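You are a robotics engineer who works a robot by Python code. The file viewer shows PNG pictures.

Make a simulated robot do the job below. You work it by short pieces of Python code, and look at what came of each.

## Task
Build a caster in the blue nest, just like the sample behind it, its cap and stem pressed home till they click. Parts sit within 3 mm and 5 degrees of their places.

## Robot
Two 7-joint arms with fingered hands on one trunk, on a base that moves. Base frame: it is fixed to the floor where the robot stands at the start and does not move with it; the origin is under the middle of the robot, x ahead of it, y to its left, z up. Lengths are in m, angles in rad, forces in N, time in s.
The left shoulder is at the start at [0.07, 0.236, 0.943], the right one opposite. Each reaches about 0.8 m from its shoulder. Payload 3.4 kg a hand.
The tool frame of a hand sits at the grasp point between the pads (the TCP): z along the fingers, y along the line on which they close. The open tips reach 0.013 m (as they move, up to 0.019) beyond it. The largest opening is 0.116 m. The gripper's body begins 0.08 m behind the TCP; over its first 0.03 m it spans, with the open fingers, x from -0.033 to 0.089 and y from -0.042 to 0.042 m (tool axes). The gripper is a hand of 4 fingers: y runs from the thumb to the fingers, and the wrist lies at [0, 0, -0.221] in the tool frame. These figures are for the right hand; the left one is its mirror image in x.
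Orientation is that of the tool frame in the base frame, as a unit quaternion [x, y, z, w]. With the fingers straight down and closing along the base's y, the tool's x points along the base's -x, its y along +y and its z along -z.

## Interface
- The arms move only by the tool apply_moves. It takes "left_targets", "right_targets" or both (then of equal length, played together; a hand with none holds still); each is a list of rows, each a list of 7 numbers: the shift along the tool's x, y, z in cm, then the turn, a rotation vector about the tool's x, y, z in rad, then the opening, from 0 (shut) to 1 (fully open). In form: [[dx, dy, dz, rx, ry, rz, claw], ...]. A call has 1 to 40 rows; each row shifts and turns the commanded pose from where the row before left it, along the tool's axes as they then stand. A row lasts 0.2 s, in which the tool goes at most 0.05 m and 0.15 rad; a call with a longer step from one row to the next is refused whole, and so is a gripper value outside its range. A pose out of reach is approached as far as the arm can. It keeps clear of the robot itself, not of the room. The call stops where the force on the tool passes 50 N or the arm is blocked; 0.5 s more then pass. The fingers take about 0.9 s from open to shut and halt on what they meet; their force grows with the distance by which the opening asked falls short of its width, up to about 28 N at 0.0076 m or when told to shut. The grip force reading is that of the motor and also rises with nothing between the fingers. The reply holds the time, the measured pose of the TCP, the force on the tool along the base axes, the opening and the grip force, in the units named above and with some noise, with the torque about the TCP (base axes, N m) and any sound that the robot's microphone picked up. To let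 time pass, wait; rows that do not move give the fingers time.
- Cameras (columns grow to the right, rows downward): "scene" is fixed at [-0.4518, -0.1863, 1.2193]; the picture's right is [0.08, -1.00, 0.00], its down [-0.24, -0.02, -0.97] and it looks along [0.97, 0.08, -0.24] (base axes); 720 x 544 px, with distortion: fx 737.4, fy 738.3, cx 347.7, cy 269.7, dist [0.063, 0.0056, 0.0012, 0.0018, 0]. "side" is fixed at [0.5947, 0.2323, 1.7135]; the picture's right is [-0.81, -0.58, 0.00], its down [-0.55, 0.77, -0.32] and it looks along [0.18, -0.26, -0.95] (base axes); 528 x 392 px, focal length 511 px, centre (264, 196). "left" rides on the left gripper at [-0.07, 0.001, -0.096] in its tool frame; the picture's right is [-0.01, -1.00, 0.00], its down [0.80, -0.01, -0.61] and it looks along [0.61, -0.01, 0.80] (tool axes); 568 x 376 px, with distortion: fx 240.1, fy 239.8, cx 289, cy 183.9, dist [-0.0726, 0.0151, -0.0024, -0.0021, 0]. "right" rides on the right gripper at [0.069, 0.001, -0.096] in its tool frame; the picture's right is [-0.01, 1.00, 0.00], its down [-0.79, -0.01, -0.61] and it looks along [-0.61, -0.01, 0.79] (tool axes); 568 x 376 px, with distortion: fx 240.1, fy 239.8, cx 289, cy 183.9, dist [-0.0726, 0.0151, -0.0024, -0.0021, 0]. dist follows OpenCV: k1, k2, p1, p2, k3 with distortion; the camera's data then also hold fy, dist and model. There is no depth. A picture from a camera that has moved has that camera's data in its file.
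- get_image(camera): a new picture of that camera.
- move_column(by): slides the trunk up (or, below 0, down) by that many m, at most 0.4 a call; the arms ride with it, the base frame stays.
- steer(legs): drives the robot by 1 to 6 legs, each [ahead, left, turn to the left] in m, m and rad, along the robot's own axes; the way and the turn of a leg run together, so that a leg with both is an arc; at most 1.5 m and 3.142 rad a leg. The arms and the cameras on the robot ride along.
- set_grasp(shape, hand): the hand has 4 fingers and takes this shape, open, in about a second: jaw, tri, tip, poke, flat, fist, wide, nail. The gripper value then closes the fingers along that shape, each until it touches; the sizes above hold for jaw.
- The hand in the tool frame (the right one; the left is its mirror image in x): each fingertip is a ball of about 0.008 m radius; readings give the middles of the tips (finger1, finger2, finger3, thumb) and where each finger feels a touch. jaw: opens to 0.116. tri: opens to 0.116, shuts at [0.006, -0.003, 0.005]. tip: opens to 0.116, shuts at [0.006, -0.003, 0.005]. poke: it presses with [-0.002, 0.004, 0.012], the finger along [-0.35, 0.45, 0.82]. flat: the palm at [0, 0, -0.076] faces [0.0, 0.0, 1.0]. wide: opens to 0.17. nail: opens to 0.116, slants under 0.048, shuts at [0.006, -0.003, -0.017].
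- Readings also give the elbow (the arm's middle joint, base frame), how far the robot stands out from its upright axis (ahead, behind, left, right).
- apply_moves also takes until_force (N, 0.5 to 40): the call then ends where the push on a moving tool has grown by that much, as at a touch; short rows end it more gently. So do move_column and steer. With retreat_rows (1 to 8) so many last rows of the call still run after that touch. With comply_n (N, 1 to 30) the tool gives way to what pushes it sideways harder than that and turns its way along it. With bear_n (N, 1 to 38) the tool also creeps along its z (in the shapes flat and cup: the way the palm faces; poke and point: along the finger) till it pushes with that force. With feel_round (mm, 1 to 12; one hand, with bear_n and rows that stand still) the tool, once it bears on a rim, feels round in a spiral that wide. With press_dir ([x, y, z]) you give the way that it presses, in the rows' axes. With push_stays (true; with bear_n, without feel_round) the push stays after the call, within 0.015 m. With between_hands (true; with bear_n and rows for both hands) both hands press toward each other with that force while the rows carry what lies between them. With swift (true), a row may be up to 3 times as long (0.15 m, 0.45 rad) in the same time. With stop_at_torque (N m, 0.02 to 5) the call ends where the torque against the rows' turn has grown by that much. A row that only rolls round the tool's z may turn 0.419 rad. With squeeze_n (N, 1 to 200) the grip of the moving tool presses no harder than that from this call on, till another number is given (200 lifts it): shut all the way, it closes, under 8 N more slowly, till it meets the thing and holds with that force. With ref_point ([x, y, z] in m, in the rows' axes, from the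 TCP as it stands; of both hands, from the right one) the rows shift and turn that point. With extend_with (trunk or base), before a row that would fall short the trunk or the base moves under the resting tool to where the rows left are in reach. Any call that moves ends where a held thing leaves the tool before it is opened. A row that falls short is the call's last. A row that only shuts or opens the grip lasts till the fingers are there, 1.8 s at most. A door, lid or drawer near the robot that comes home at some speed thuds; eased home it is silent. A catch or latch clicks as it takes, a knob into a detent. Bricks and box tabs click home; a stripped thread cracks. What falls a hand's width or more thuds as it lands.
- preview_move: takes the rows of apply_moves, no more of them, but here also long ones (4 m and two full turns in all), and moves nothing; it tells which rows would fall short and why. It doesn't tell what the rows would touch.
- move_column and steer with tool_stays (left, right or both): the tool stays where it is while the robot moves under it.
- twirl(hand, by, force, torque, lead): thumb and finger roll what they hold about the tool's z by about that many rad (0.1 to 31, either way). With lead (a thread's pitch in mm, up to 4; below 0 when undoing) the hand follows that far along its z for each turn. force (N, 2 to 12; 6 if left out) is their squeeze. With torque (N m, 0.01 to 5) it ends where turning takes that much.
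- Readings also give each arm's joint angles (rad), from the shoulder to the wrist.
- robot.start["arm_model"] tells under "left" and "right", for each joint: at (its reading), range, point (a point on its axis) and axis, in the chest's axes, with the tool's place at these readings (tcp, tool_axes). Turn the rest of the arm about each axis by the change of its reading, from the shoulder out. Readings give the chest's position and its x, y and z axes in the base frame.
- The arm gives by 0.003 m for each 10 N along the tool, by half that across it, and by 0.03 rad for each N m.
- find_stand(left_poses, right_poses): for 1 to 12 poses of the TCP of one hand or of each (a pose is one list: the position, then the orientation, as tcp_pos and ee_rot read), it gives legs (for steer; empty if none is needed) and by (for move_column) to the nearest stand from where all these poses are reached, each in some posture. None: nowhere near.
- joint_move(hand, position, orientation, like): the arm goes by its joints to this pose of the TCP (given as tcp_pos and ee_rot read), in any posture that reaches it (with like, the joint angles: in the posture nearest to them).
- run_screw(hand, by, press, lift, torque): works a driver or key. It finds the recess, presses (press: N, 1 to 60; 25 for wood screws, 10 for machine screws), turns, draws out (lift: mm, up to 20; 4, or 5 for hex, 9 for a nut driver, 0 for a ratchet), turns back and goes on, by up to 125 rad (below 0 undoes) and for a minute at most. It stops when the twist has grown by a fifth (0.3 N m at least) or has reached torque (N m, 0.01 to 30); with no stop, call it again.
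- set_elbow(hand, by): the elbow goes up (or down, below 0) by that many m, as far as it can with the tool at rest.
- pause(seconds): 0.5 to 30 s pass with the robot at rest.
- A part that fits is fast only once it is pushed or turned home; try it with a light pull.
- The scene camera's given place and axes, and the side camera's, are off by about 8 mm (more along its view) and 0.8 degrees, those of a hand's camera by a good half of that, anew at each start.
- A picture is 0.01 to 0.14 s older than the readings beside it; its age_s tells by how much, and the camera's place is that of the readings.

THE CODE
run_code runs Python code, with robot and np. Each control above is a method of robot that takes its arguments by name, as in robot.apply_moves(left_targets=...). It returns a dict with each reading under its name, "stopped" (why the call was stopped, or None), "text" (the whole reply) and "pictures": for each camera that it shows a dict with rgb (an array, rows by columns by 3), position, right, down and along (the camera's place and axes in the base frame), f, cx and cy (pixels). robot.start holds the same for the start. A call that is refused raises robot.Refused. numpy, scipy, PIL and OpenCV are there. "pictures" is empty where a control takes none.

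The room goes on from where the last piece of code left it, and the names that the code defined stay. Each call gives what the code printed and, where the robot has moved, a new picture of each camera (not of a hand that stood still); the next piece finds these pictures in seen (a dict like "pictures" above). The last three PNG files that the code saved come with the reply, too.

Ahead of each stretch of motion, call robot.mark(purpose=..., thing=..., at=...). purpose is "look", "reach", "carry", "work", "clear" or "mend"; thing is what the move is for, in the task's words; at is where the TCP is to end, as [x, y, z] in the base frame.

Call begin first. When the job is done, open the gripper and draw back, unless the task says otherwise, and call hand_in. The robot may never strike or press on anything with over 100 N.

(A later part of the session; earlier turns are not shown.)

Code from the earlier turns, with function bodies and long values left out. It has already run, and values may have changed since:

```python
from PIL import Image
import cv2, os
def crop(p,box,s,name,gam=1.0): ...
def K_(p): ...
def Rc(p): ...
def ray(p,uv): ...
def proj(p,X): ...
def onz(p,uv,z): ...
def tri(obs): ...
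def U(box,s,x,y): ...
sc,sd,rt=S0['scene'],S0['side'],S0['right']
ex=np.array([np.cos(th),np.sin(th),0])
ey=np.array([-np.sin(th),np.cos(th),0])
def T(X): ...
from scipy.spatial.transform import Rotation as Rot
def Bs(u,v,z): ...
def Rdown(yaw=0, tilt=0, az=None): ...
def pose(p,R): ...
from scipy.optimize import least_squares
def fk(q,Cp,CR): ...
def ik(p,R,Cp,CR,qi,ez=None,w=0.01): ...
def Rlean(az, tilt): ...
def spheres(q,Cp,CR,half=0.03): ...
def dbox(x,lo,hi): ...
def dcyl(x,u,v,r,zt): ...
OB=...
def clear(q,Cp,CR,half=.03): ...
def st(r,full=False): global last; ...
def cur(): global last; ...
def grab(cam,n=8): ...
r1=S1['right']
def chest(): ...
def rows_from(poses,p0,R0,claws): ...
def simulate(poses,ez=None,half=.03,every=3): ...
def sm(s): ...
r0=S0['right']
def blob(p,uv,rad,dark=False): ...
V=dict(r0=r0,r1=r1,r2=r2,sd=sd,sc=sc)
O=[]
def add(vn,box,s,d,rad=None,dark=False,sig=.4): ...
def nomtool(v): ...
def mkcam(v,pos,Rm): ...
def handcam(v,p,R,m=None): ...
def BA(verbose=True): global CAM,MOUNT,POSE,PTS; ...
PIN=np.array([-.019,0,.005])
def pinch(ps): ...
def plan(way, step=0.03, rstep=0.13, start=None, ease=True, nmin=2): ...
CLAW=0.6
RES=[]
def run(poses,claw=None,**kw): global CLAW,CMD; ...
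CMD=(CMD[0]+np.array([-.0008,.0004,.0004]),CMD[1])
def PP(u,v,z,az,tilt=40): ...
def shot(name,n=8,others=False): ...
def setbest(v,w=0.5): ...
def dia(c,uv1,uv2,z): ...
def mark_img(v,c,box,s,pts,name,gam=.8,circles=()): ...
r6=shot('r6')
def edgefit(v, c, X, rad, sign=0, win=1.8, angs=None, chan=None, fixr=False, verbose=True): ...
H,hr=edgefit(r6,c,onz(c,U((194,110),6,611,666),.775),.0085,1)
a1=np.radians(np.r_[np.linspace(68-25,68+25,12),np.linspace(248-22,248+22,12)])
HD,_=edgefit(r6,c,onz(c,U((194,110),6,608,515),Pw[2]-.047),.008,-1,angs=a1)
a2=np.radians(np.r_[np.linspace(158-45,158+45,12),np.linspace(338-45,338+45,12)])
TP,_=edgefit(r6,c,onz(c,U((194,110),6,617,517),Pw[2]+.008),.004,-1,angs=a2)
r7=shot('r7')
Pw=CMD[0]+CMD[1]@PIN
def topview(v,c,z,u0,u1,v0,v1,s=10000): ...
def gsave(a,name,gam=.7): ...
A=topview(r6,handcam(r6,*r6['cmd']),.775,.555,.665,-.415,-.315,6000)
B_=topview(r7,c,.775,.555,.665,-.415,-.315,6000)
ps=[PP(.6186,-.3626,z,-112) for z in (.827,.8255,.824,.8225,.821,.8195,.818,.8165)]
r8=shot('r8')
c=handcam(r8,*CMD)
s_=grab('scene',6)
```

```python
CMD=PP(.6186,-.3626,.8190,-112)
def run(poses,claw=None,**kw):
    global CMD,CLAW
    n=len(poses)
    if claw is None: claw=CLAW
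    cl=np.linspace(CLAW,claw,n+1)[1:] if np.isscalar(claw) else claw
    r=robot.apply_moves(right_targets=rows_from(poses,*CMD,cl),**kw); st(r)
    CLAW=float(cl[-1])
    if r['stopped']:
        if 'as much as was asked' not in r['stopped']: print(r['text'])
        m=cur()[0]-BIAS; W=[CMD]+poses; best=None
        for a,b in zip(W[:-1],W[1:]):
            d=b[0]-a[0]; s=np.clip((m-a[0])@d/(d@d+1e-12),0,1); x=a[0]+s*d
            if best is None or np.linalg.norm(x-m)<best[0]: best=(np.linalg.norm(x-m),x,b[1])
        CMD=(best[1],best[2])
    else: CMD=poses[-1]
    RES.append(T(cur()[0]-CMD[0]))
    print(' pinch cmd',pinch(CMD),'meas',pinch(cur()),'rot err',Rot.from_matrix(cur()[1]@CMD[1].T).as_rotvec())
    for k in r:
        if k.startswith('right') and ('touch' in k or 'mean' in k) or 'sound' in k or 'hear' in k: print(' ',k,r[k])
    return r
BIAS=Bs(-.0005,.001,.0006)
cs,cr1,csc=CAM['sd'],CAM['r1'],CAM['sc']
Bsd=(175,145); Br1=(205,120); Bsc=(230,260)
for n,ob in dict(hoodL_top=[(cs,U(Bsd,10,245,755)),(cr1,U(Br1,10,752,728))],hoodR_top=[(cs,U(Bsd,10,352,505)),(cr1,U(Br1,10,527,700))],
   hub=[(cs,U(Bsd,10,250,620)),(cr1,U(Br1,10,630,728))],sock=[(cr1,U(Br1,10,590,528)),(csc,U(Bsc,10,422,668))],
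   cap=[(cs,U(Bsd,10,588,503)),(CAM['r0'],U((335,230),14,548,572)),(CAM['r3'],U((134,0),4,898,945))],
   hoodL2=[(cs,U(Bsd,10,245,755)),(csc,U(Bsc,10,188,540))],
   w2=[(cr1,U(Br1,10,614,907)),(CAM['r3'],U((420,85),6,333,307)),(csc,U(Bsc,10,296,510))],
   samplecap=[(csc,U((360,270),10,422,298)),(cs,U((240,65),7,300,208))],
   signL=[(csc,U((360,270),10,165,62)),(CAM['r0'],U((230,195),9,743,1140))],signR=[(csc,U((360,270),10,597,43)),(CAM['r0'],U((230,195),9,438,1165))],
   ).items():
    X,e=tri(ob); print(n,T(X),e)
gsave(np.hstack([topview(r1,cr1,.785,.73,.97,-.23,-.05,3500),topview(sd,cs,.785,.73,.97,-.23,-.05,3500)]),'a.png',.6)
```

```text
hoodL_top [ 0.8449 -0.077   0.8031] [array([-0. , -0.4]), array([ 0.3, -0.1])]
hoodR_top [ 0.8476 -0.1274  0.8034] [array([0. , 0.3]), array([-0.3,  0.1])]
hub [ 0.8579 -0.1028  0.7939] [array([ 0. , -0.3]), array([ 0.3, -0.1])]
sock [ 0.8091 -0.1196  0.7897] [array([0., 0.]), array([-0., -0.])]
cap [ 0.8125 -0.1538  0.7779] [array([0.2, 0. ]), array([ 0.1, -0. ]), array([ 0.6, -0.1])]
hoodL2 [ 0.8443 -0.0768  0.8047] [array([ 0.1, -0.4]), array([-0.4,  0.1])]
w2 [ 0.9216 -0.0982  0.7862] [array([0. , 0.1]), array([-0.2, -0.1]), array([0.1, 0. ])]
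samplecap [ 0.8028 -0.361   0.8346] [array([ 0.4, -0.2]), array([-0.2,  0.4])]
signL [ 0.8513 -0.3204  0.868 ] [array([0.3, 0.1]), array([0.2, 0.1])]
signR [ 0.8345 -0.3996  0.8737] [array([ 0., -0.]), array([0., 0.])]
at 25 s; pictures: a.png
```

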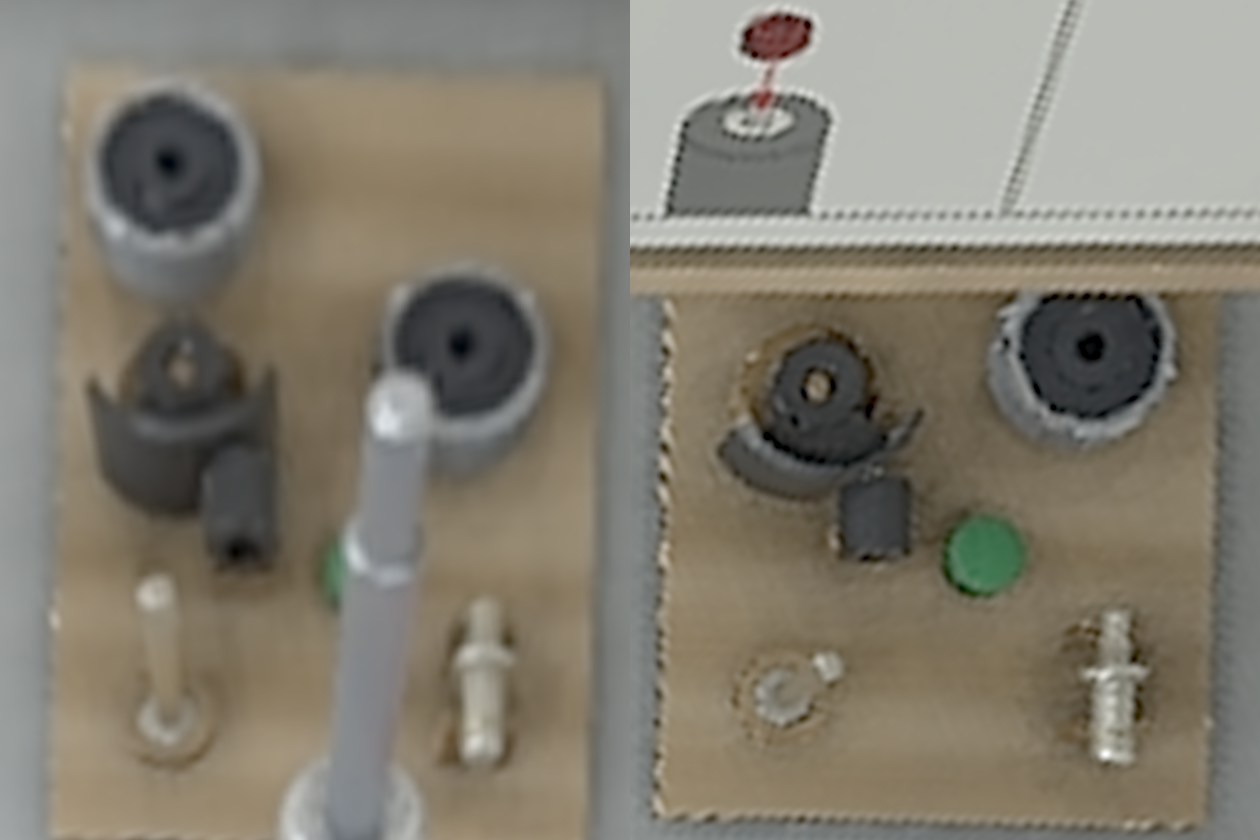

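```python
ct=handcam(r0,np.zeros(3),np.eye(3))
def onx(uv,x):
    o,d=ray(ct,uv); return o+d*(x-o[0])/d[0]
for n,a,b in [('open',(432,140),(490,195)),('0.6',(412,146),(490,192)),('.36',(386,150),(472,190)),('.2',(368,148),(450,186)),('shut',(344,146),(420,180))]:
    print(n,onx(a,.019),onx(b,.019))
def fingers(ps,yl,yu):
    p,R=ps; S=[]
    for x,y in ((-.019,yl),(.019,yu)):
        tip=np.array([y,.005]); j2=np.array([np.interp(y,[.007,.019,.029,.043,.066],[.019,.029,.037,.048,.062]),-.007])
        j1=np.array([np.interp(y,[.007,.019,.029,.043,.066],[.038,.046,.051,.054,.055]),-.035]); j0=np.array([.027,-.08])
        for sg in(-1,1):
            for a,b,rr in ((tip,j2,.0085),(j2,j1,.0105),(j1,j0,.013)):
                for s in np.linspace(0,1,5):
                    q=a+(b-a)*s; S.append((T(p+R@np.array([x,sg*q[0],q[1]])),rr if (a is not tip or s>0) else .008,(x,sg)))
    return S
def hood(x,c,z0,z1):
    d=x[:2]-c; a=np.arctan2(d[1],-d[0]); a=np.clip(a,-1.16,1.16); n=c+.028*np.array([-np.cos(a),np.sin(a)])
    return np.hypot(max(0,np.linalg.norm(x[:2]-n)-.0015),max(0,x[2]-z1))
def hcyl(x,u0,u1,v,z,r): return np.hypot(max(0,np.hypot(x[1]-v,x[2]-z)-r),max(0,u0-x[0],x[0]-u1))
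PARTS=dict(hood=lambda x:hood(x,np.array([.858,-.103]),.766,.804),sock=lambda x:hcyl(x,.809,.835,-.1196,.79,.011),hub=lambda x:dcyl(x,.858,-.103,.017,.794),
  cap=lambda x:dcyl(x,.8125,-.1538,.011,.778),w2=lambda x:dcyl(x,.9216,-.098,.025,.786),w1=lambda x:dcyl(x,.8707,-.1814,.025,.786),stem=lambda x:hcyl(x,.748,.792,-.186,.79,.009),tray=lambda x:x[2]-.766)
def fclear(ps,yl,yu,parts=PARTS,skip=()):
    S=fingers(ps,yl,yu); out={}
    for k,f in parts.items():
        if k in skip: continue
        m=min((f(c)-r,n) for c,r,n in S)
        if m[0]<.015: out[k]=(round(float(m[0])*1000,1),m[1])
    return out
OB['sample']=lambda x:min(dbox(x,(.84,-.405,.76),(.852,-.318,.872)),dcyl(x,.803,-.361,.028,.835))
Cp,CR=chest()
for az in (-100,-110,-120,-135,-150,-165,180):
    ps=PP(.8707,-.1814,.779,az)
    q,e,pts=ik(*ps,Cp,CR,np.array([1.8,1.,-2.1,1.3,-.8,.8,-2.4]),1.05)
    print(az,'open',fclear(ps,.039,.039,skip=['w1']),'closing',[fclear(ps,.031,y,skip=['w1','tray']) for y in(.028,.018,.007)],round(e,4),round(q[3],2),{k:float(v[0]) for k,v in clear(q,Cp,CR).items()})
```

```text
open [ 0.019   0.0567 -0.0052] [ 0.019   0.0579 -0.0411]
0.6 [ 0.019   0.0458 -0.0105] [ 0.019   0.0589 -0.0397]
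.36 [ 0.019   0.0341 -0.0137] [ 0.019   0.0536 -0.0386]
.2 [ 0.019   0.0274 -0.0121] [ 0.019   0.0475 -0.0365]
shut [ 0.019   0.0183 -0.0105] [ 0.019   0.039  -0.0332]
-100 open {'hood': (10.2, (0.019, -1)), 'sock': (10.7, (0.019, -1)), 'cap': (9.6, (-0.019, -1)), 'stem': (12.9, (-0.019, -1)), 'tray': (5.0, (-0.019, -1))} closing [{'hood': (9.7, (0.019, -1)), 'cap': (14.8, (-0.019, -1)), 'stem': (14.4, (-0.019, -1))}, {'hood': (14.0, (0.019, -1)), 'cap': (14.8, (-0.019, -1)), 'stem': (14.4, (-0.019, -1))}, {'cap': (14.8, (-0.019, -1)), 'stem': (14.4, (-0.019, -1))}] 0.0006 0.71 {'shelf': 0.047, 'sample': 0.022, 'table': 0.041}
-110 open {'hood': (2.9, (0.019, -1)), 'sock': (8.7, (0.019, -1)), 'cap': (5.8, (-0.019, -1)), 'stem': (9.6, (-0.019, -1)), 'tray': (5.0, (-0.019, -1))} closing [{'hood': (7.7, (0.019, -1)), 'cap': (10.2, (-0.019, -1)), 'stem': (11.1, (-0.019, -1))}, {'hood': (13.1, (0.019, -1)), 'cap': (10.2, (-0.019, -1)), 'stem': (11.1, (-0.019, -1))}, {'cap': (10.2, (-0.019, -1)), 'stem': (11.1, (-0.019, -1))}] 0.0 0.95 {'shelf': 0.048, 'sample': 0.025, 'table': 0.04}
-120 open {'hood': (-0.5, (0.019, -1)), 'sock': (10.7, (0.019, -1)), 'hub': (11.7, (0.019, -1)), 'cap': (2.8, (-0.019, -1)), 'stem': (10.5, (-0.019, -1)), 'tray': (5.0, (-0.019, -1))} closing [{'hood': (6.7, (0.019, -1)), 'cap': (7.4, (-0.019, -1)), 'stem': (11.6, (-0.019, -1))}, {'hood': (12.2, (0.019, -1)), 'cap': (7.4, (-0.019, -1)), 'stem': (11.6, (-0.019, -1))}, {'cap': (7.4, (-0.019, -1)), 'stem': (11.6, (-0.019, -1))}] 0.0 1.13 {'shelf': 0.05, 'sample': 0.03, 'table': 0.04}
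-135 open {'hood': (1.2, (0.019, -1)), 'sock': (14.1, (-0.019, -1)), 'hub': (8.7, (0.019, -1)), 'cap': (3.8, (-0.019, -1)), 'tray': (5.0, (-0.019, -1))} closing [{'hood': (8.1, (0.019, -1)), 'cap': (7.7, (-0.019, -1))}, {'hood': (14.3, (0.019, -1)), 'cap': (7.7, (-0.019, -1))}, {'cap': (7.7, (-0.019, -1))}] 0.0 1.34 {'shelf': 0.061, 'sample': 0.045, 'table': 0.04}
-150 open {'hood': (6.5, (-0.019, -1)), 'sock': (6.1, (-0.019, -1)), 'hub': (12.0, (0.019, -1)), 'cap': (10.5, (-0.019, -1)), 'tray': (5.0, (-0.019, -1))} closing [{'hood': (11.3, (-0.019, -1)), 'sock': (10.8, (-0.019, -1)), 'cap': (11.7, (-0.019, -1))}, {'hood': (11.3, (-0.019, -1)), 'sock': (10.8, (-0.019, -1)), 'cap': (11.7, (-0.019, -1))}, {'hood': (11.3, (-0.019, -1)), 'sock': (10.8, (-0.019, -1)), 'cap': (11.7, (-0.019, -1))}] 0.0 1.48 {'pole': 0.069, 'shelf': 0.064, 'sample': 0.064, 'table': 0.04}
-165 open {'hood': (-1.4, (-0.019, -1)), 'sock': (1.5, (-0.019, -1)), 'hub': (10.1, (-0.019, -1)), 'tray': (5.0, (-0.019, -1))} closing [{'hood': (2.1, (-0.019, -1)), 'sock': (3.2, (-0.019, -1)), 'hub': (14.9, (-0.019, -1))}, {'hood': (2.1, (-0.019, -1)), 'sock': (3.2, (-0.019, -1)), 'hub': (14.9, (-0.019, -1))}, {'hood': (2.1, (-0.019, -1)), 'sock': (3.2, (-0.019, -1)), 'hub': (14.9, (-0.019, -1))}] 0.0 1.55 {'rod': 0.045, 'pole': 0.039, 'shelf': 0.06, 'table': 0.04}
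180 open {'hood': (-8.8, (-0.019, -1)), 'sock': (1.5, (-0.019, -1)), 'hub': (3.1, (-0.019, -1)), 'tray': (5.0, (-0.019, -1))} closing [{'hood': (-7.3, (-0.019, -1)), 'sock': (2.0, (-0.019, -1)), 'hub': (6.9, (-0.019, -1))}, {'hood': (-7.3, (-0.019, -1)), 'sock': (2.0, (-0.019, -1)), 'hub': (6.9, (-0.019, -1))}, {'hood': (-7.3, (-0.019, -1)), 'sock': (2.0, (-0.019, -1)), 'hub': (6.9, (-0.019, -1))}] 0.0 1.57 {'rod': 0.024, 'pole': 0.018, 'shelf': 0.058, 'table': 0.04}
at 25 s; pictures: none, as the robot has not moved
```

```python
robot.mark(purpose='clear',thing='axle',at=[float(x) for x in PP(.6186,-.3626,.85,-112)[0]])
ps=[CMD,CMD,PP(.6186,-.3626,.822,-112),PP(.6186,-.3626,.833,-112),PP(.620,-.361,.848,-112)]
r=run(ps,[.1,.2,.25,.3,.35])
robot.mark(purpose='reach',thing='first wheel',at=[float(x) for x in PP(.8707,-.1814,.779,-148)[0]])
ps=plan([PP(.68,-.32,.865,-120),PP(.79,-.225,.85,-138),PP(.866,-.184,.817,-148)],step=.032)
simulate(ps,half=.04,every=3)
r=run(ps,.53)
r9=shot('r9'); setbest(r9); crop(r9,(134,50,454,330),4,'a.png',.6)
s_=grab('scene',6); crop(s_,(385,310,475,400),10,'b.png',.7)
```

```text
t 28.0 stopped None tcpT [ 0.6219 -0.3479  0.8647] F [0.4, 0.4, 0.2] M [0.03, -0.01, -0.01] w 0.0391 0.0
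 q [2.126, 2.066, -1.932, 1.927, -1.15, 1.436, -2.634] elbowT [ 0.268 -0.48   0.975] chest [0.1792, 0.0368, 1.0406]
 pinch cmd [ 0.62  -0.361  0.848] meas [ 0.6176 -0.3583  0.8486] rot err [ 0.003  -0.0029 -0.0031]
0 [ 0.639 -0.342  0.87 ] [ 2.13  2.01 -1.95  1.91 -1.15  1.4  -2.58] 0.0 el [ 0.28 -0.48  0.98] {'wall': 0.06, 'nest': 0.04}
3 [ 0.701 -0.298  0.881] [ 2.13  1.8  -2.01  1.9  -1.2   1.17 -2.31] 0.0 el [ 0.33 -0.49  1.01] {'wall': 0.057, 'nest': 0.054}
6 [ 0.773 -0.236  0.871] [ 2.06  1.5  -2.08  1.85 -1.33  0.87 -1.9 ] 0.0 el [ 0.4  -0.47  1.05] {'shelf': 0.058, 'sample': 0.063}
9 [ 0.842 -0.193  0.85 ] [ 1.96  1.18 -2.12  1.65 -1.44  0.68 -1.57] 0.0 el [ 0.47 -0.43  1.07] {'shelf': 0.035, 'sample': 0.054}
11 [ 0.876 -0.178  0.833] [ 1.89  1.04 -2.13  1.51 -1.46  0.61 -1.47] 0.0 el [ 0.5  -0.4   1.08] {'shelf': 0.031, 'sample': 0.069}
t 31.0 stopped None tcpT [ 0.8731 -0.1762  0.8356] F [0.1, 1.1, -0.5] M [-0.01, 0.03, 0.0] w 0.0611 0.0
 q [1.927, 1.038, -2.159, 1.534, -1.457, 0.607, -1.449] elbowT [ 0.495 -0.403  1.082] chest [0.1788, 0.0377, 1.0409]
 pinch cmd [ 0.866 -0.184  0.817] meas [ 0.8635 -0.1821  0.8195] rot err [ 0.0025  0.0005 -0.0029]
at 31 s; pictures: scene, right, side, a.png, b.png
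```

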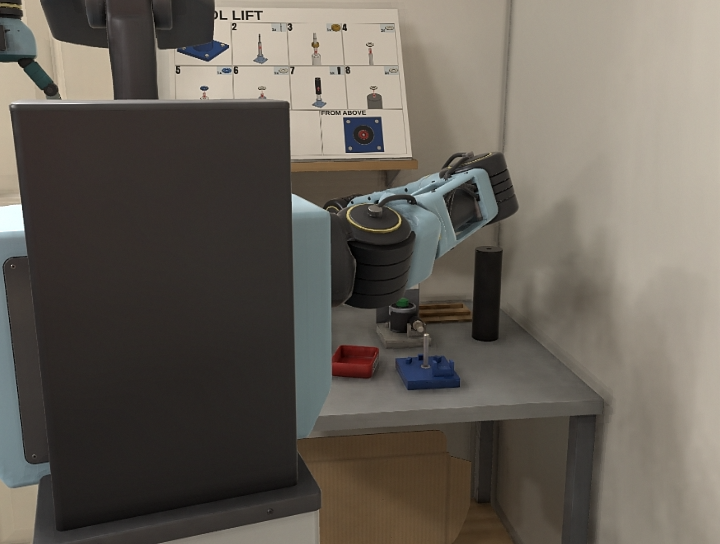

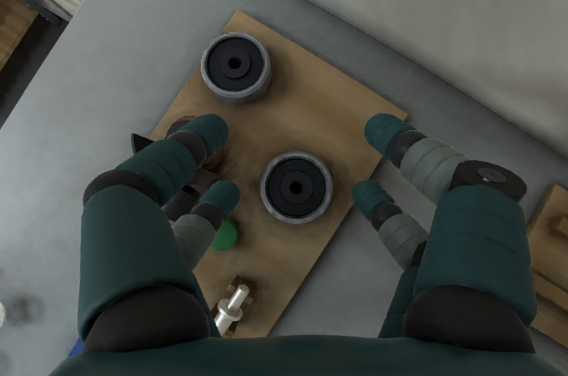

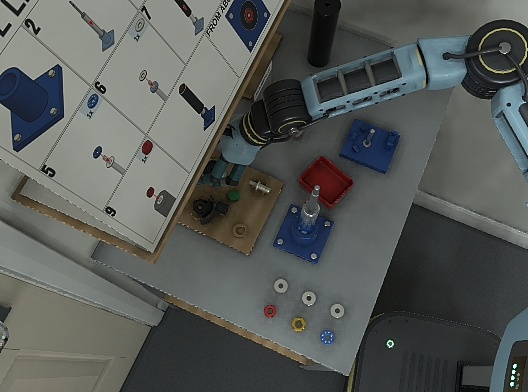

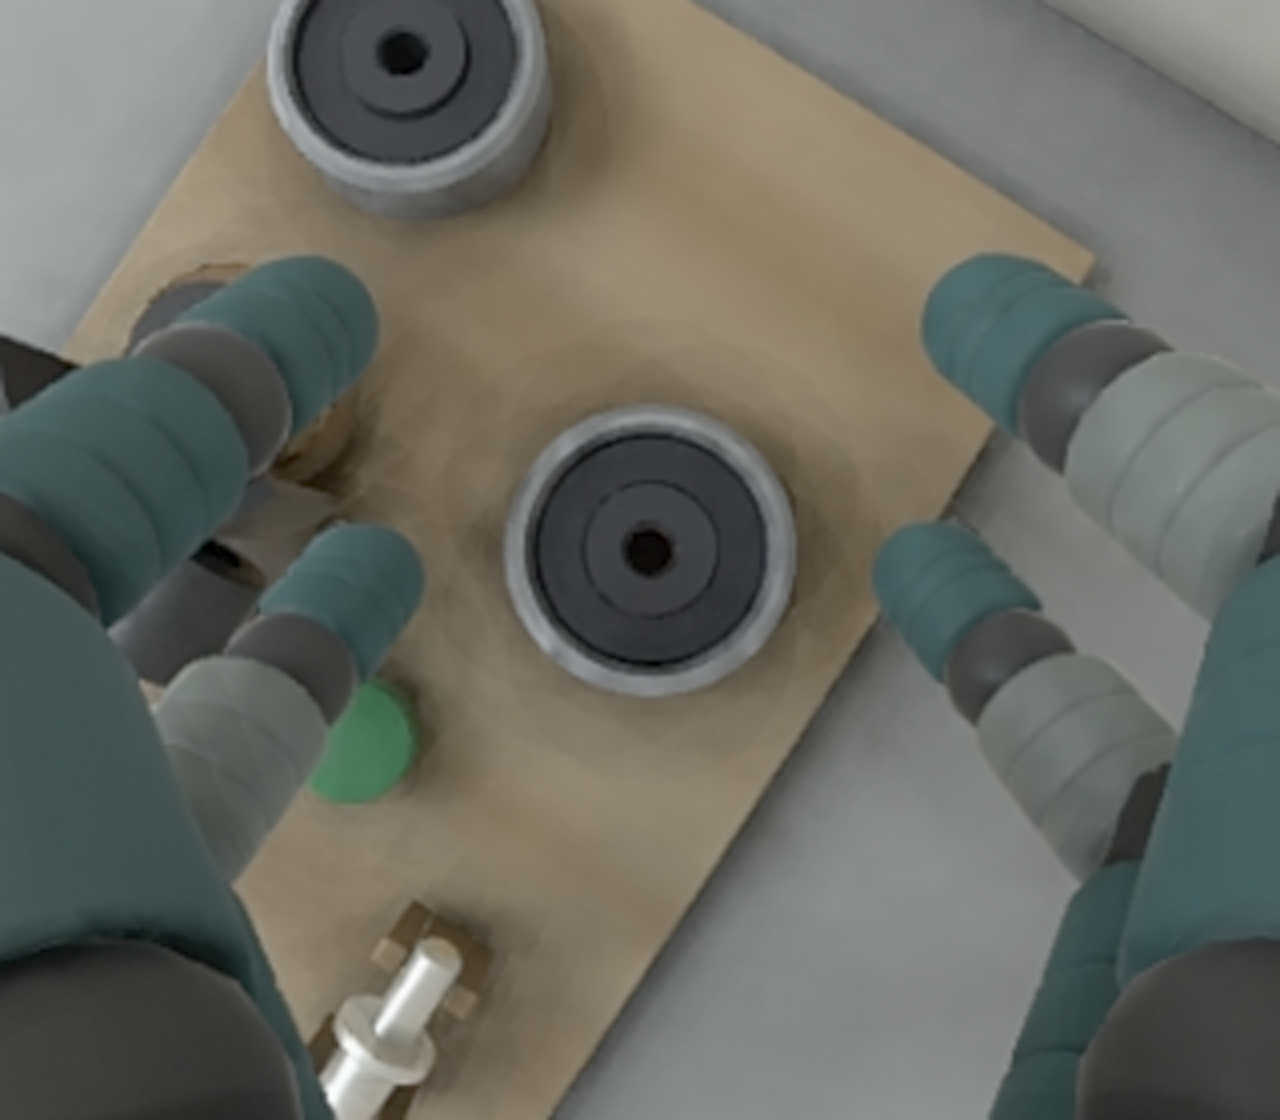

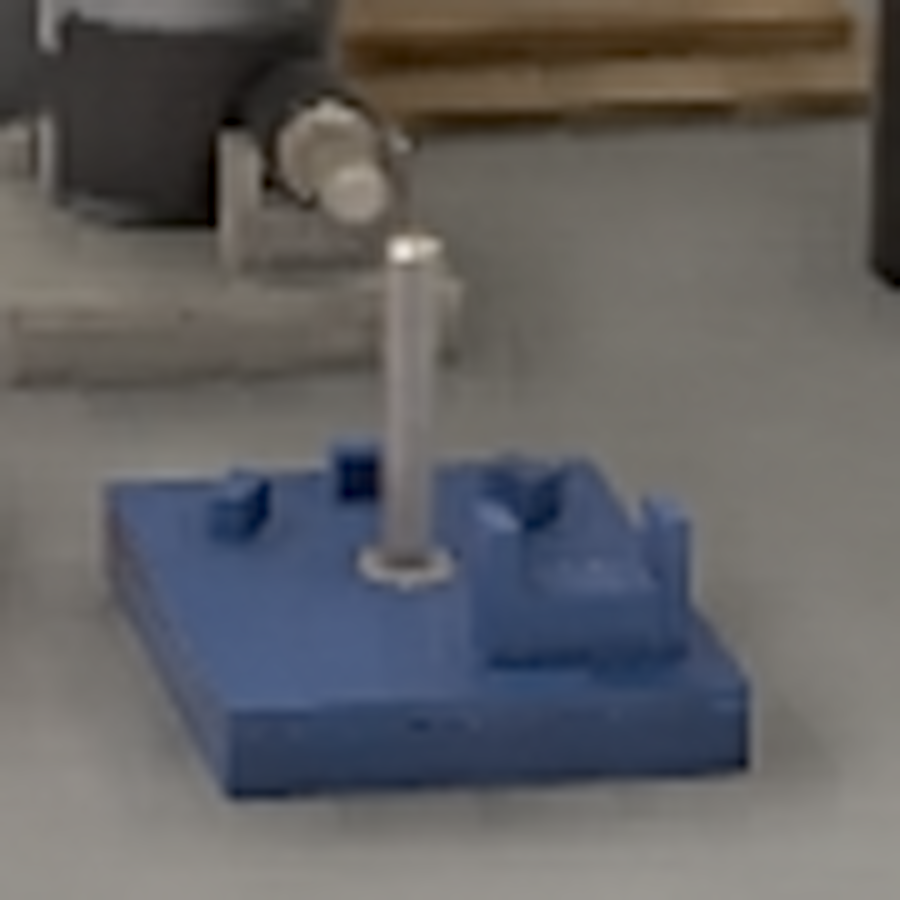

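```python
def pnp(v,obs,p0=None,sp=.0007,sr=.002):
    p,R=p0 or nomtool(v)
    def f(x):
        c=handcam(v,p+x[:3],Rot.from_rotvec(x[3:]).as_matrix()@R)
        return np.r_[np.concatenate([(proj(c,X)[0]-uv)/sg for X,uv,sg in obs]),x[:3]/sp,x[3:]/sr]
    s=least_squares(f,np.zeros(6),x_scale=.001); x=s.x
    return p+x[:3],Rot.from_rotvec(x[3:]).as_matrix()@R
r9['best']=cur()
c=handcam(r9,*cur())
W1,rr=edgefit(r9,c,onz(c,U((134,50),4,649,549),.7855),.0046,1)
W1b,rb=edgefit(r9,c,onz(c,U((134,50),4,650,549),.7855),.0195,1)
W1c,rc=edgefit(r9,c,onz(c,U((134,50),4,650,549),.783),.025,0)
W2,rr=edgefit(r9,c,onz(c,U((134,50),4,403,53),.7855),.0046,1)
O.append(('r9','w1',proj(c,W1)[0],.25)); O.append(('r9','w2',proj(c,W2)[0],.25))
add('r9',(134,50),4,dict(tBR=(1093,260)))
add('r9',(0,0),1,dict(tBL=(237.5,10.5)),sig=.7)
for k in ('r4','r5','r6','r7','r8'): V[k+'_']=V.pop(k)
KEEP={k:V.pop(k) for k in list(V) if k.endswith('_')}
BA(False)
for k in ('w1','w2','tBR','tBL','tFR','axle','hole'): print(k,T(PTS[k]))
print('pinch est',pinch(POSE['r9']))
CMD=POSE['r9']
mark_img(r9,CAM['r9'],(240,135,355,240),9,[PTS['w1']],'a.png',.6,circles=[(PTS['w1'],.0045),(PTS['w1']-[0,0,.002],.025)])
```

```text
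circle [ 0.8678 -0.1798  0.7855] r 0.00436 rms mm 0.43
circle [ 0.868  -0.1793  0.7855] r 0.02087 rms mm 0.4
circle [ 0.8686 -0.1801  0.783 ] r 0.02514 rms mm 0.54
circle [ 0.9209 -0.0961  0.7855] r 0.00453 rms mm 0.36
mount [-0.0043 -0.0026  0.0016  0.0018 -0.0028 -0.0014] +- [0.0006 0.0005 0.0008 0.002  0.0018 0.0022]
w1 [ 0.8685 -0.1805  0.7875]
w2 [ 0.921  -0.0976  0.7865]
tBR [ 0.9621 -0.2245  0.7701]
tBL [ 0.9667 -0.0668  0.7689]
tFR [ 0.7358 -0.2201  0.767 ]
axle [ 0.7727 -0.0965  0.8274]
hole [ 0.618  -0.3622  0.776 ]
pinch est [ 0.8641 -0.1828  0.8193]
at 31 s; pictures: a.png
```

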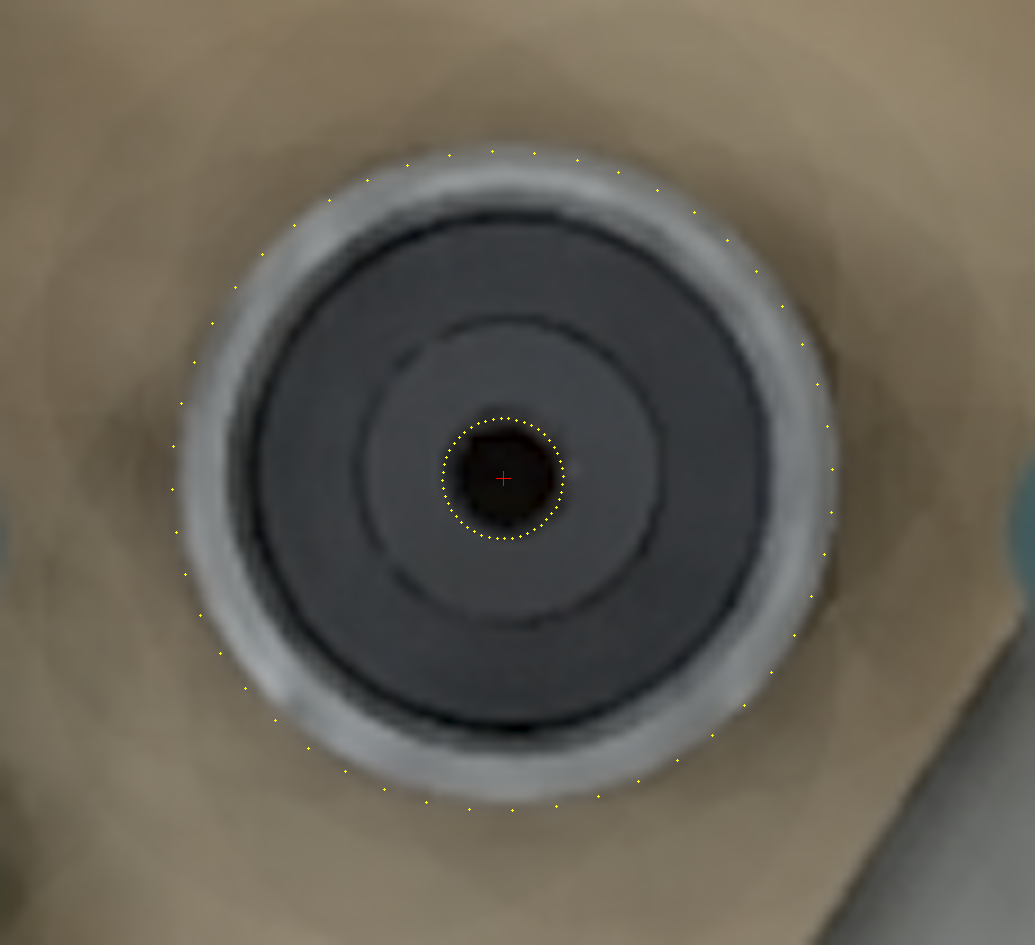

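```python
c2=CAM['r2']; csc=CAM['sc']; cs=CAM['sd']; Bn=(205,195)
for n,ob in dict(cheekL=[(c2,U(Bn,8,288,762)),(csc,U((385,310),10,497,512))],cheekR=[(c2,U(Bn,8,380,988)),(csc,U((385,310),10,668,507))],
   seat=[(c2,U(Bn,8,360,862)),(csc,U((385,310),10,585,575))],
   post0=[(c2,U(Bn,8,871,457)),(csc,U((385,310),10,358,443))],postL=[(c2,U(Bn,8,690,300)),(csc,U((385,310),10,240,485))],postR=[(c2,U(Bn,8,842,687)),(csc,U((385,310),10,520,468))]).items():
    X,e=tri(ob); print(n,T(X),e)
for xy in [(232,762),(330,728),(345,762),(245,795),(328,985),(420,955),(432,990),(340,1022)]: print(T(onz(c2,U(Bn,8,*xy),.802)))
W1=onz(CAM['r9'],U((240,135),9,511,472),.787); print(T(W1))
```

```text
cheekL [ 0.5778 -0.3669  0.7999] [array([-0.1, -0.4]), array([ 0.2, -0.1])]
cheekR [ 0.5778 -0.3943  0.7995] [array([-0.1, -0.4]), array([ 0.2, -0.1])]
seat [ 0.5777 -0.3828  0.7894] [array([-0.4, -2.3]), array([ 1.1, -0.5])]
post0 [ 0.6474 -0.3611  0.7858] [array([-0.2, -0.7]), array([ 0.3, -0.1])]
postL [ 0.6344 -0.3379  0.7843] [array([-0. , -0.1]), array([ 0.1, -0. ])]
postR [ 0.6352 -0.3856  0.785 ] [array([-0.2, -0.7]), array([ 0.3, -0.2])]
[ 0.5729 -0.3644  0.802 ]
[ 0.5841 -0.3644  0.802 ]
[ 0.5842 -0.3684  0.802 ]
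[ 0.5728 -0.3683  0.802 ]
[ 0.5735 -0.3912  0.802 ]
[ 0.584  -0.3913  0.802 ]
[ 0.5838 -0.3955  0.802 ]
[ 0.5731 -0.3956  0.802 ]
[ 0.8693 -0.1808  0.787 ]
at 31 s; pictures: none, as the robot has not moved
```

```python
NEST=dict(cheekL=lambda x:dbox(x,(.573,-.369,.77),(.584,-.3645,.801)),cheekR=lambda x:dbox(x,(.573,-.3965,.77),(.584,-.392,.801)),
  posts=lambda x:min(dcyl(x,.6474,-.3615,.006,.785),dcyl(x,.6344,-.338,.006,.785),dcyl(x,.635,-.386,.006,.785)),top=lambda x:x[2]-.776,axle=lambda x:dcyl(x,.618,-.3622,.004,.831))
for az in (-100,-110,-120,-130,-140):
    ps=PP(.618,-.3622,.776+.0135+.002,az)
    q,e,pts=ik(*ps,Cp,CR,np.array([2.1,2.,-2.,1.9,-1.2,1.4,-2.5]),.975)
    print(az,fclear(ps,.031,.007,NEST),fclear(ps,.037,.037,NEST),np.round(q,2))
w=T(W1)
r=run(plan([PP(w[0],w[1],.80,-148),PP(w[0],w[1],.7805,-148)],step=.014),.52)
r10=shot('r10'); KEEP['r10']=V.pop('r10'); c=handcam(r10,*CMD); Pw=CMD[0]+CMD[1]@PIN
mark_img(r10,c,(205,125,385,265),7,[Pw+[0,0,.0065]],'a.png',.6,circles=[(Pw+[0,0,.0065],.0045),(Pw+[0,0,.004],.025)])
```

```text
-100 {'cheekL': (-9.1, (-0.019, -1)), 'cheekR': (13.2, (-0.019, -1)), 'posts': (-1.5, (-0.019, 1)), 'top': (7.5, (-0.019, -1)), 'axle': (14.1, (0.019, 1))} {'cheekL': (-8.3, (-0.019, -1)), 'cheekR': (14.1, (-0.019, -1)), 'posts': (-0.4, (-0.019, 1)), 'top': (7.5, (-0.019, -1))} [ 2.19  1.99 -2.17  1.78 -1.13  1.44 -2.94]
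-110 {'cheekL': (-3.3, (-0.019, -1)), 'posts': (0.4, (-0.019, 1)), 'top': (7.5, (-0.019, -1)), 'axle': (14.1, (0.019, -1))} {'cheekL': (-2.1, (-0.019, -1)), 'posts': (2.6, (-0.019, 1)), 'top': (7.5, (-0.019, -1))} [ 2.09  2.06 -2.08  1.87 -1.16  1.32 -2.79]
-120 {'cheekL': (3.1, (-0.019, -1)), 'posts': (1.5, (-0.019, 1)), 'top': (7.5, (-0.019, -1)), 'axle': (14.1, (0.019, -1))} {'cheekL': (4.9, (-0.019, -1)), 'posts': (3.9, (-0.019, 1)), 'top': (7.5, (-0.019, -1))} [ 2.02  2.13 -2.03  1.97 -1.22  1.21 -2.62]
-130 {'cheekL': (9.9, (-0.019, -1)), 'posts': (-1.3, (-0.019, 1)), 'top': (7.5, (-0.019, -1)), 'axle': (14.1, (0.019, 1))} {'cheekL': (12.3, (-0.019, -1)), 'posts': (0.4, (-0.019, 1)), 'top': (7.5, (-0.019, -1))} [ 1.98  2.19 -2.    2.06 -1.31  1.1  -2.43]
-140 {'posts': (-1.5, (-0.019, 1)), 'top': (7.5, (-0.019, -1)), 'axle': (14.1, (0.019, 1))} {'posts': (-1.1, (-0.019, 1)), 'top': (7.5, (-0.019, -1))} [ 1.94  2.25 -1.98  2.16 -1.43  1.01 -2.21]
t 32.3 stopped None tcpT [ 0.8799 -0.1747  0.7959] F [0.1, -0.6, -0.4] M [-0.02, 0.0, 0.03] w 0.0612 0.1
 q [1.831, 1.0, -2.164, 1.482, -1.471, 0.518, -1.45] elbowT [ 0.508 -0.392  1.067] chest [0.1789, 0.0377, 1.0409]
 pinch cmd [ 0.8693 -0.1808  0.7805] meas [ 0.8703 -0.1807  0.7798] rot err [ 0.0019  0.0002 -0.0012]
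at 32 s; pictures: scene, right, side, a.png
```

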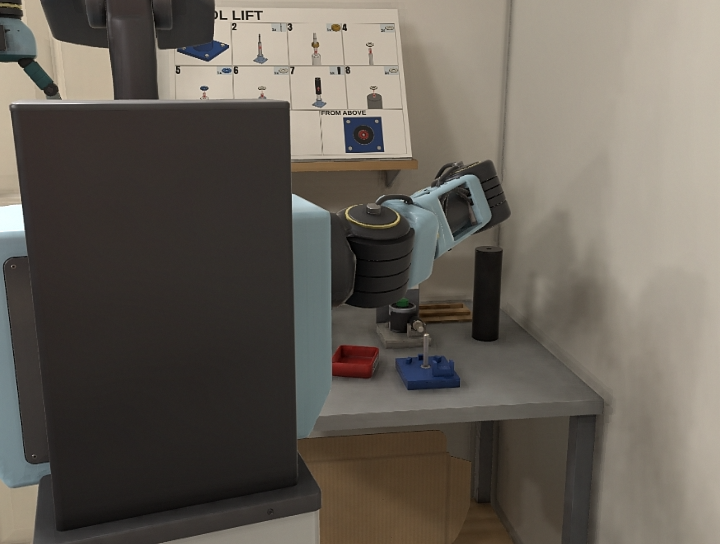

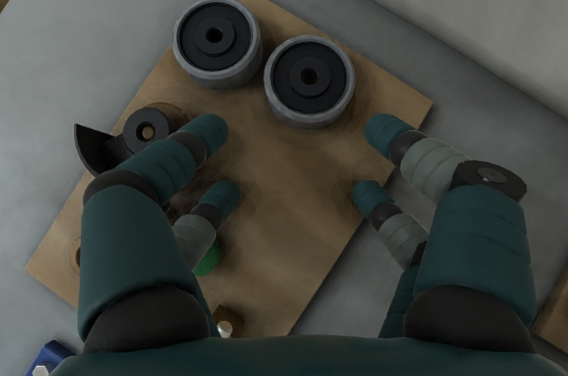

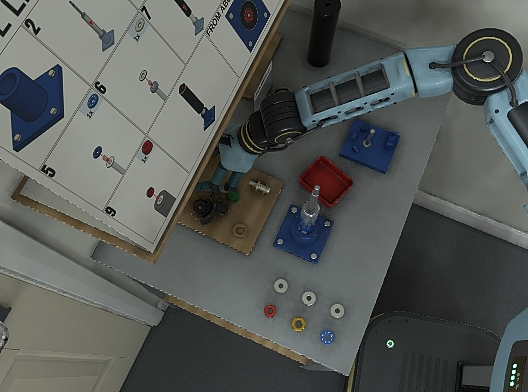

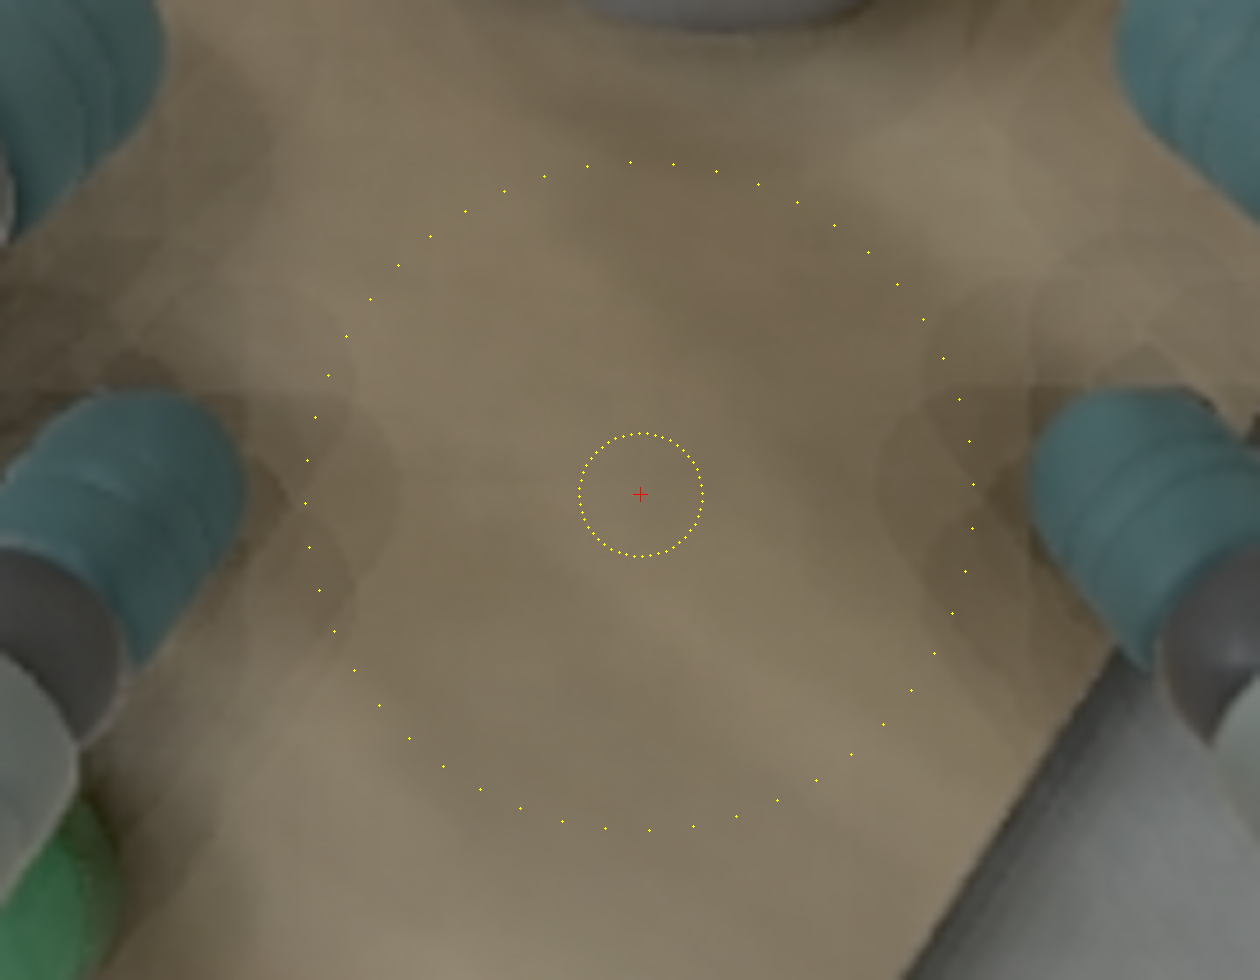

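```python
print(last['text'])
crop(r10,(20,0,460,340),3,'a.png',.6)
s_=grab('side',8); S3=s_
A=topview(sd,CAM['sd'],.785,.73,.89,-.23,-.05,3500); B_=topview(s_,CAM['sd'],.785,.73,.89,-.23,-.05,3500)
gsave(np.hstack([A,B_]),'b.png',.6)
for n,uv,z in [('w1',(309.5,76.5),.787),('w2',(214.5,35),.787),('hub',(147,131),.794)]: print(n,T(onz(c,uv,z)))
```

```text
t: 32.3
left_tcp_pos: [0.5527, 0.354, 1.1723]
left_ee_rot: [-0.207, 0.978, 0.002, 0.0]
left_ft_force: [0.3, -0.6, 0.6]
left_moment: [0.0, 0.01, -0.01]
left_grip_width: 0.1159
left_grip_force: 0.1
left_shape: jaw
left_fingertips: [[-0.0192, 0.0663, 0.0047], [0.0188, 0.0663, 0.0056], [0.0187, -0.0661, 0.0051], [-0.0188, -0.0659, 0.0049]]
left_joint angles: [2.466, 0.278, -1.93, 0.929, -0.826, 2.018, -0.906]
left_elbow: [0.2878, 0.3976, 1.245]
right_tcp_pos: [0.8971, 0.007, 0.7959]
right_ee_rot: [0.873, 0.349, 0.318, -0.128]
right_ft_force: [0.1, -0.6, -0.4]
right_moment: [-0.02, 0.0, 0.03]
right_grip_width: 0.0612
right_grip_force: 0.1
right_shape: tip
right_fingertips: [[0.0192, 0.0384, 0.0049], [-0.0192, 0.0384, 0.0054], [-0.0198, -0.038, 0.0045], [0.0195, -0.0389, 0.0046]]
right_joint angles: [1.831, 1.0, -2.164, 1.482, -1.471, 0.518, -1.45]
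right_elbow: [0.5769, -0.2815, 1.0667]
right joints allow a turn about the tool's z of: [4.538, -1.571]
trunk travel left (down, up): [-0.548, 0.392]
robot x, y, heading: [0.1736, 0.0376, 0.414]
stands out: [0.69, 0.263, 0.359, 0.525]
chest position: [0.1789, 0.0377, 1.0409]
chest axes: [[0.9149, 0.4038, -0.003], [-0.4038, 0.9149, 0.0009], [0.0031, 0.0003, 1.0]]
w1 [ 0.9265 -0.154   0.787 ]
w2 [ 0.92   -0.0977  0.787 ]
hub [ 0.8572 -0.1003  0.794 ]
at 32 s; pictures: a.png, b.png
```

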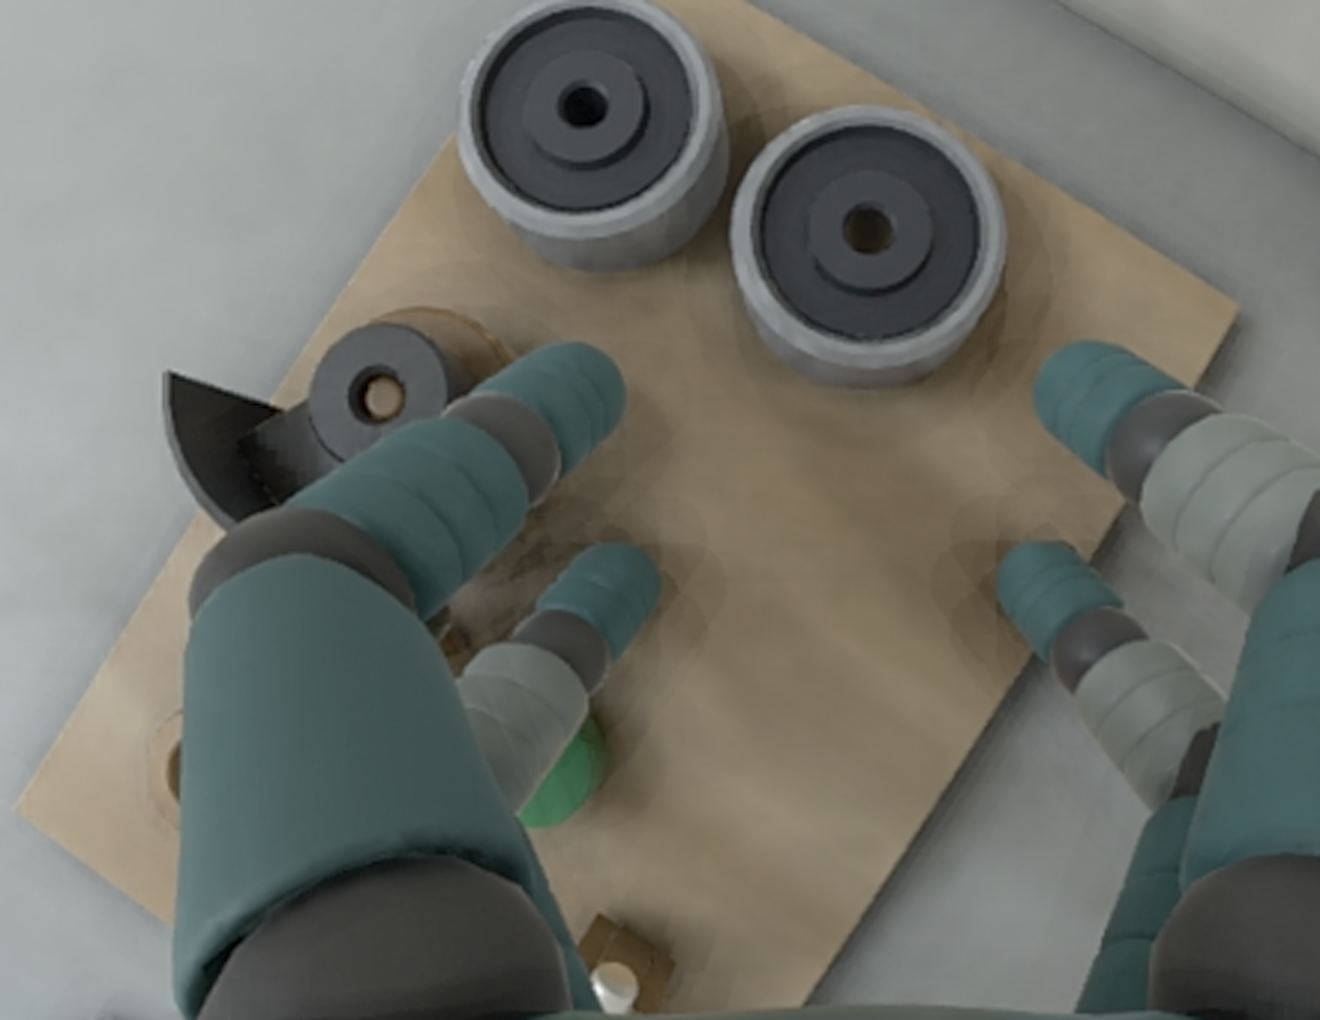

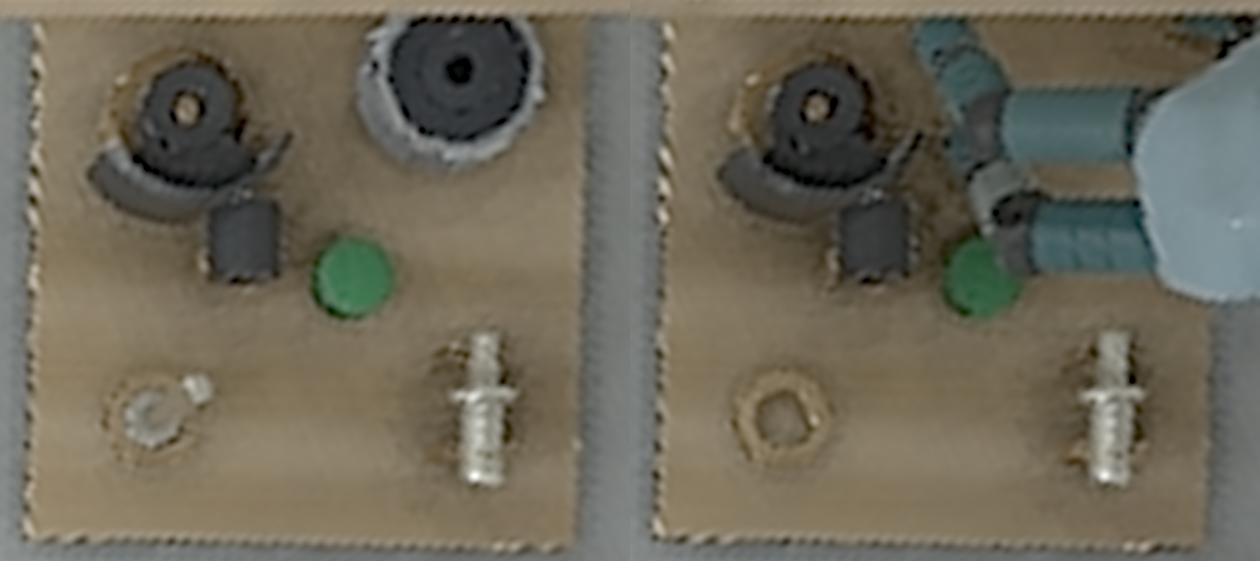

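```python
w=np.array([.9268,-.154])
PARTS['w1']=lambda x:dcyl(x,w[0],w[1],.025,.787); PARTS['hub']=lambda x:min(dcyl(x,.858,-.102,.013,.795),dcyl(x,.858,-.102,.02,.787))
for az in (-122,-126,-130,-134):
    ps=PP(w[0],w[1],.7805,az)
    q,e,pts=ik(*ps,Cp,CR,np.array(last['right_joint angles']),1.05)
    print(az,'open',fclear(ps,.038,.038,skip=['w1','tray']),round(e,4),round(q[3],2),{k:float(v[0]) for k,v in clear(q,Cp,CR).items()})
ps=plan([PP(.878,-.179,.797,-146),PP(.905,-.165,.803,-137),PP(w[0],w[1],.802,-128)],step=.018)
for p_ in ps: print(np.round(pinch(p_),3),fclear(p_,.038,.038))
simulate(ps,half=.04,every=2)
print(robot.preview_move(right_targets=rows_from(ps+[PP(w[0],w[1],.7805,-128)],*CMD,[.52]*(len(ps)+1)))['text'])
```

```text
-122 open {'hub': (14.2, (-0.019, -1)), 'w2': (10.9, (0.019, -1))} 0.0001 0.64 {'shelf': 0.041, 'sample': 0.046, 'table': 0.042}
-126 open {'hood': (13.2, (-0.019, -1)), 'hub': (12.8, (-0.019, -1)), 'w2': (9.3, (-0.019, -1))} 0.0001 0.75 {'shelf': 0.042, 'sample': 0.049, 'table': 0.042}
-130 open {'hood': (12.0, (-0.019, -1)), 'hub': (11.6, (-0.019, -1)), 'w2': (6.6, (-0.019, -1))} 0.0 0.84 {'shelf': 0.043, 'sample': 0.052, 'table': 0.042}
-134 open {'hood': (11.6, (-0.019, -1)), 'hub': (10.5, (-0.019, -1)), 'w2': (4.0, (-0.019, -1))} 0.0 0.91 {'shelf': 0.045, 'sample': 0.056, 'table': 0.042}
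[ 0.874 -0.18   0.793] {'hood': (6.8, (-0.019, -1)), 'sock': (10.4, (-0.019, -1))}
[ 0.885 -0.176  0.8  ] {'hood': (6.2, (-0.019, -1))}
[ 0.902 -0.167  0.803] {'hood': (11.6, (-0.019, -1)), 'w1': (14.6, (-0.019, 1))}
[ 0.916 -0.159  0.803] {'w1': (11.0, (-0.019, 1))}
[ 0.927 -0.154  0.802] {'w2': (14.6, (-0.019, -1)), 'w1': (11.8, (-0.019, -1))}
0 [ 0.884 -0.174  0.809] [ 1.83  0.99 -2.13  1.44 -1.41  0.55 -1.53] 0.0 el [ 0.51 -0.39  1.07] {'shelf': 0.052, 'sample': 0.065, 'table': 0.054}
2 [ 0.91  -0.159  0.819] [ 1.69  0.89 -1.95  1.19 -1.14  0.67 -1.96] 0.0 el [ 0.53 -0.37  1.05] {'shelf': 0.034, 'sample': 0.068, 'table': 0.064}
4 [ 0.934 -0.145  0.818] [ 1.56  0.71 -1.78  0.82 -0.94  0.87 -2.38] 0.0 el [ 0.55 -0.32  1.03] {'shelf': 0.029, 'table': 0.063}
every row is in reach
right fingertips at the last pose, as now bent (base frame): [[0.987, 0.046, 0.804], [0.974, 0.02, 0.78], [0.906, 0.054, 0.78], [0.918, 0.08, 0.804]]
at 32 s; pictures: scene, side
```

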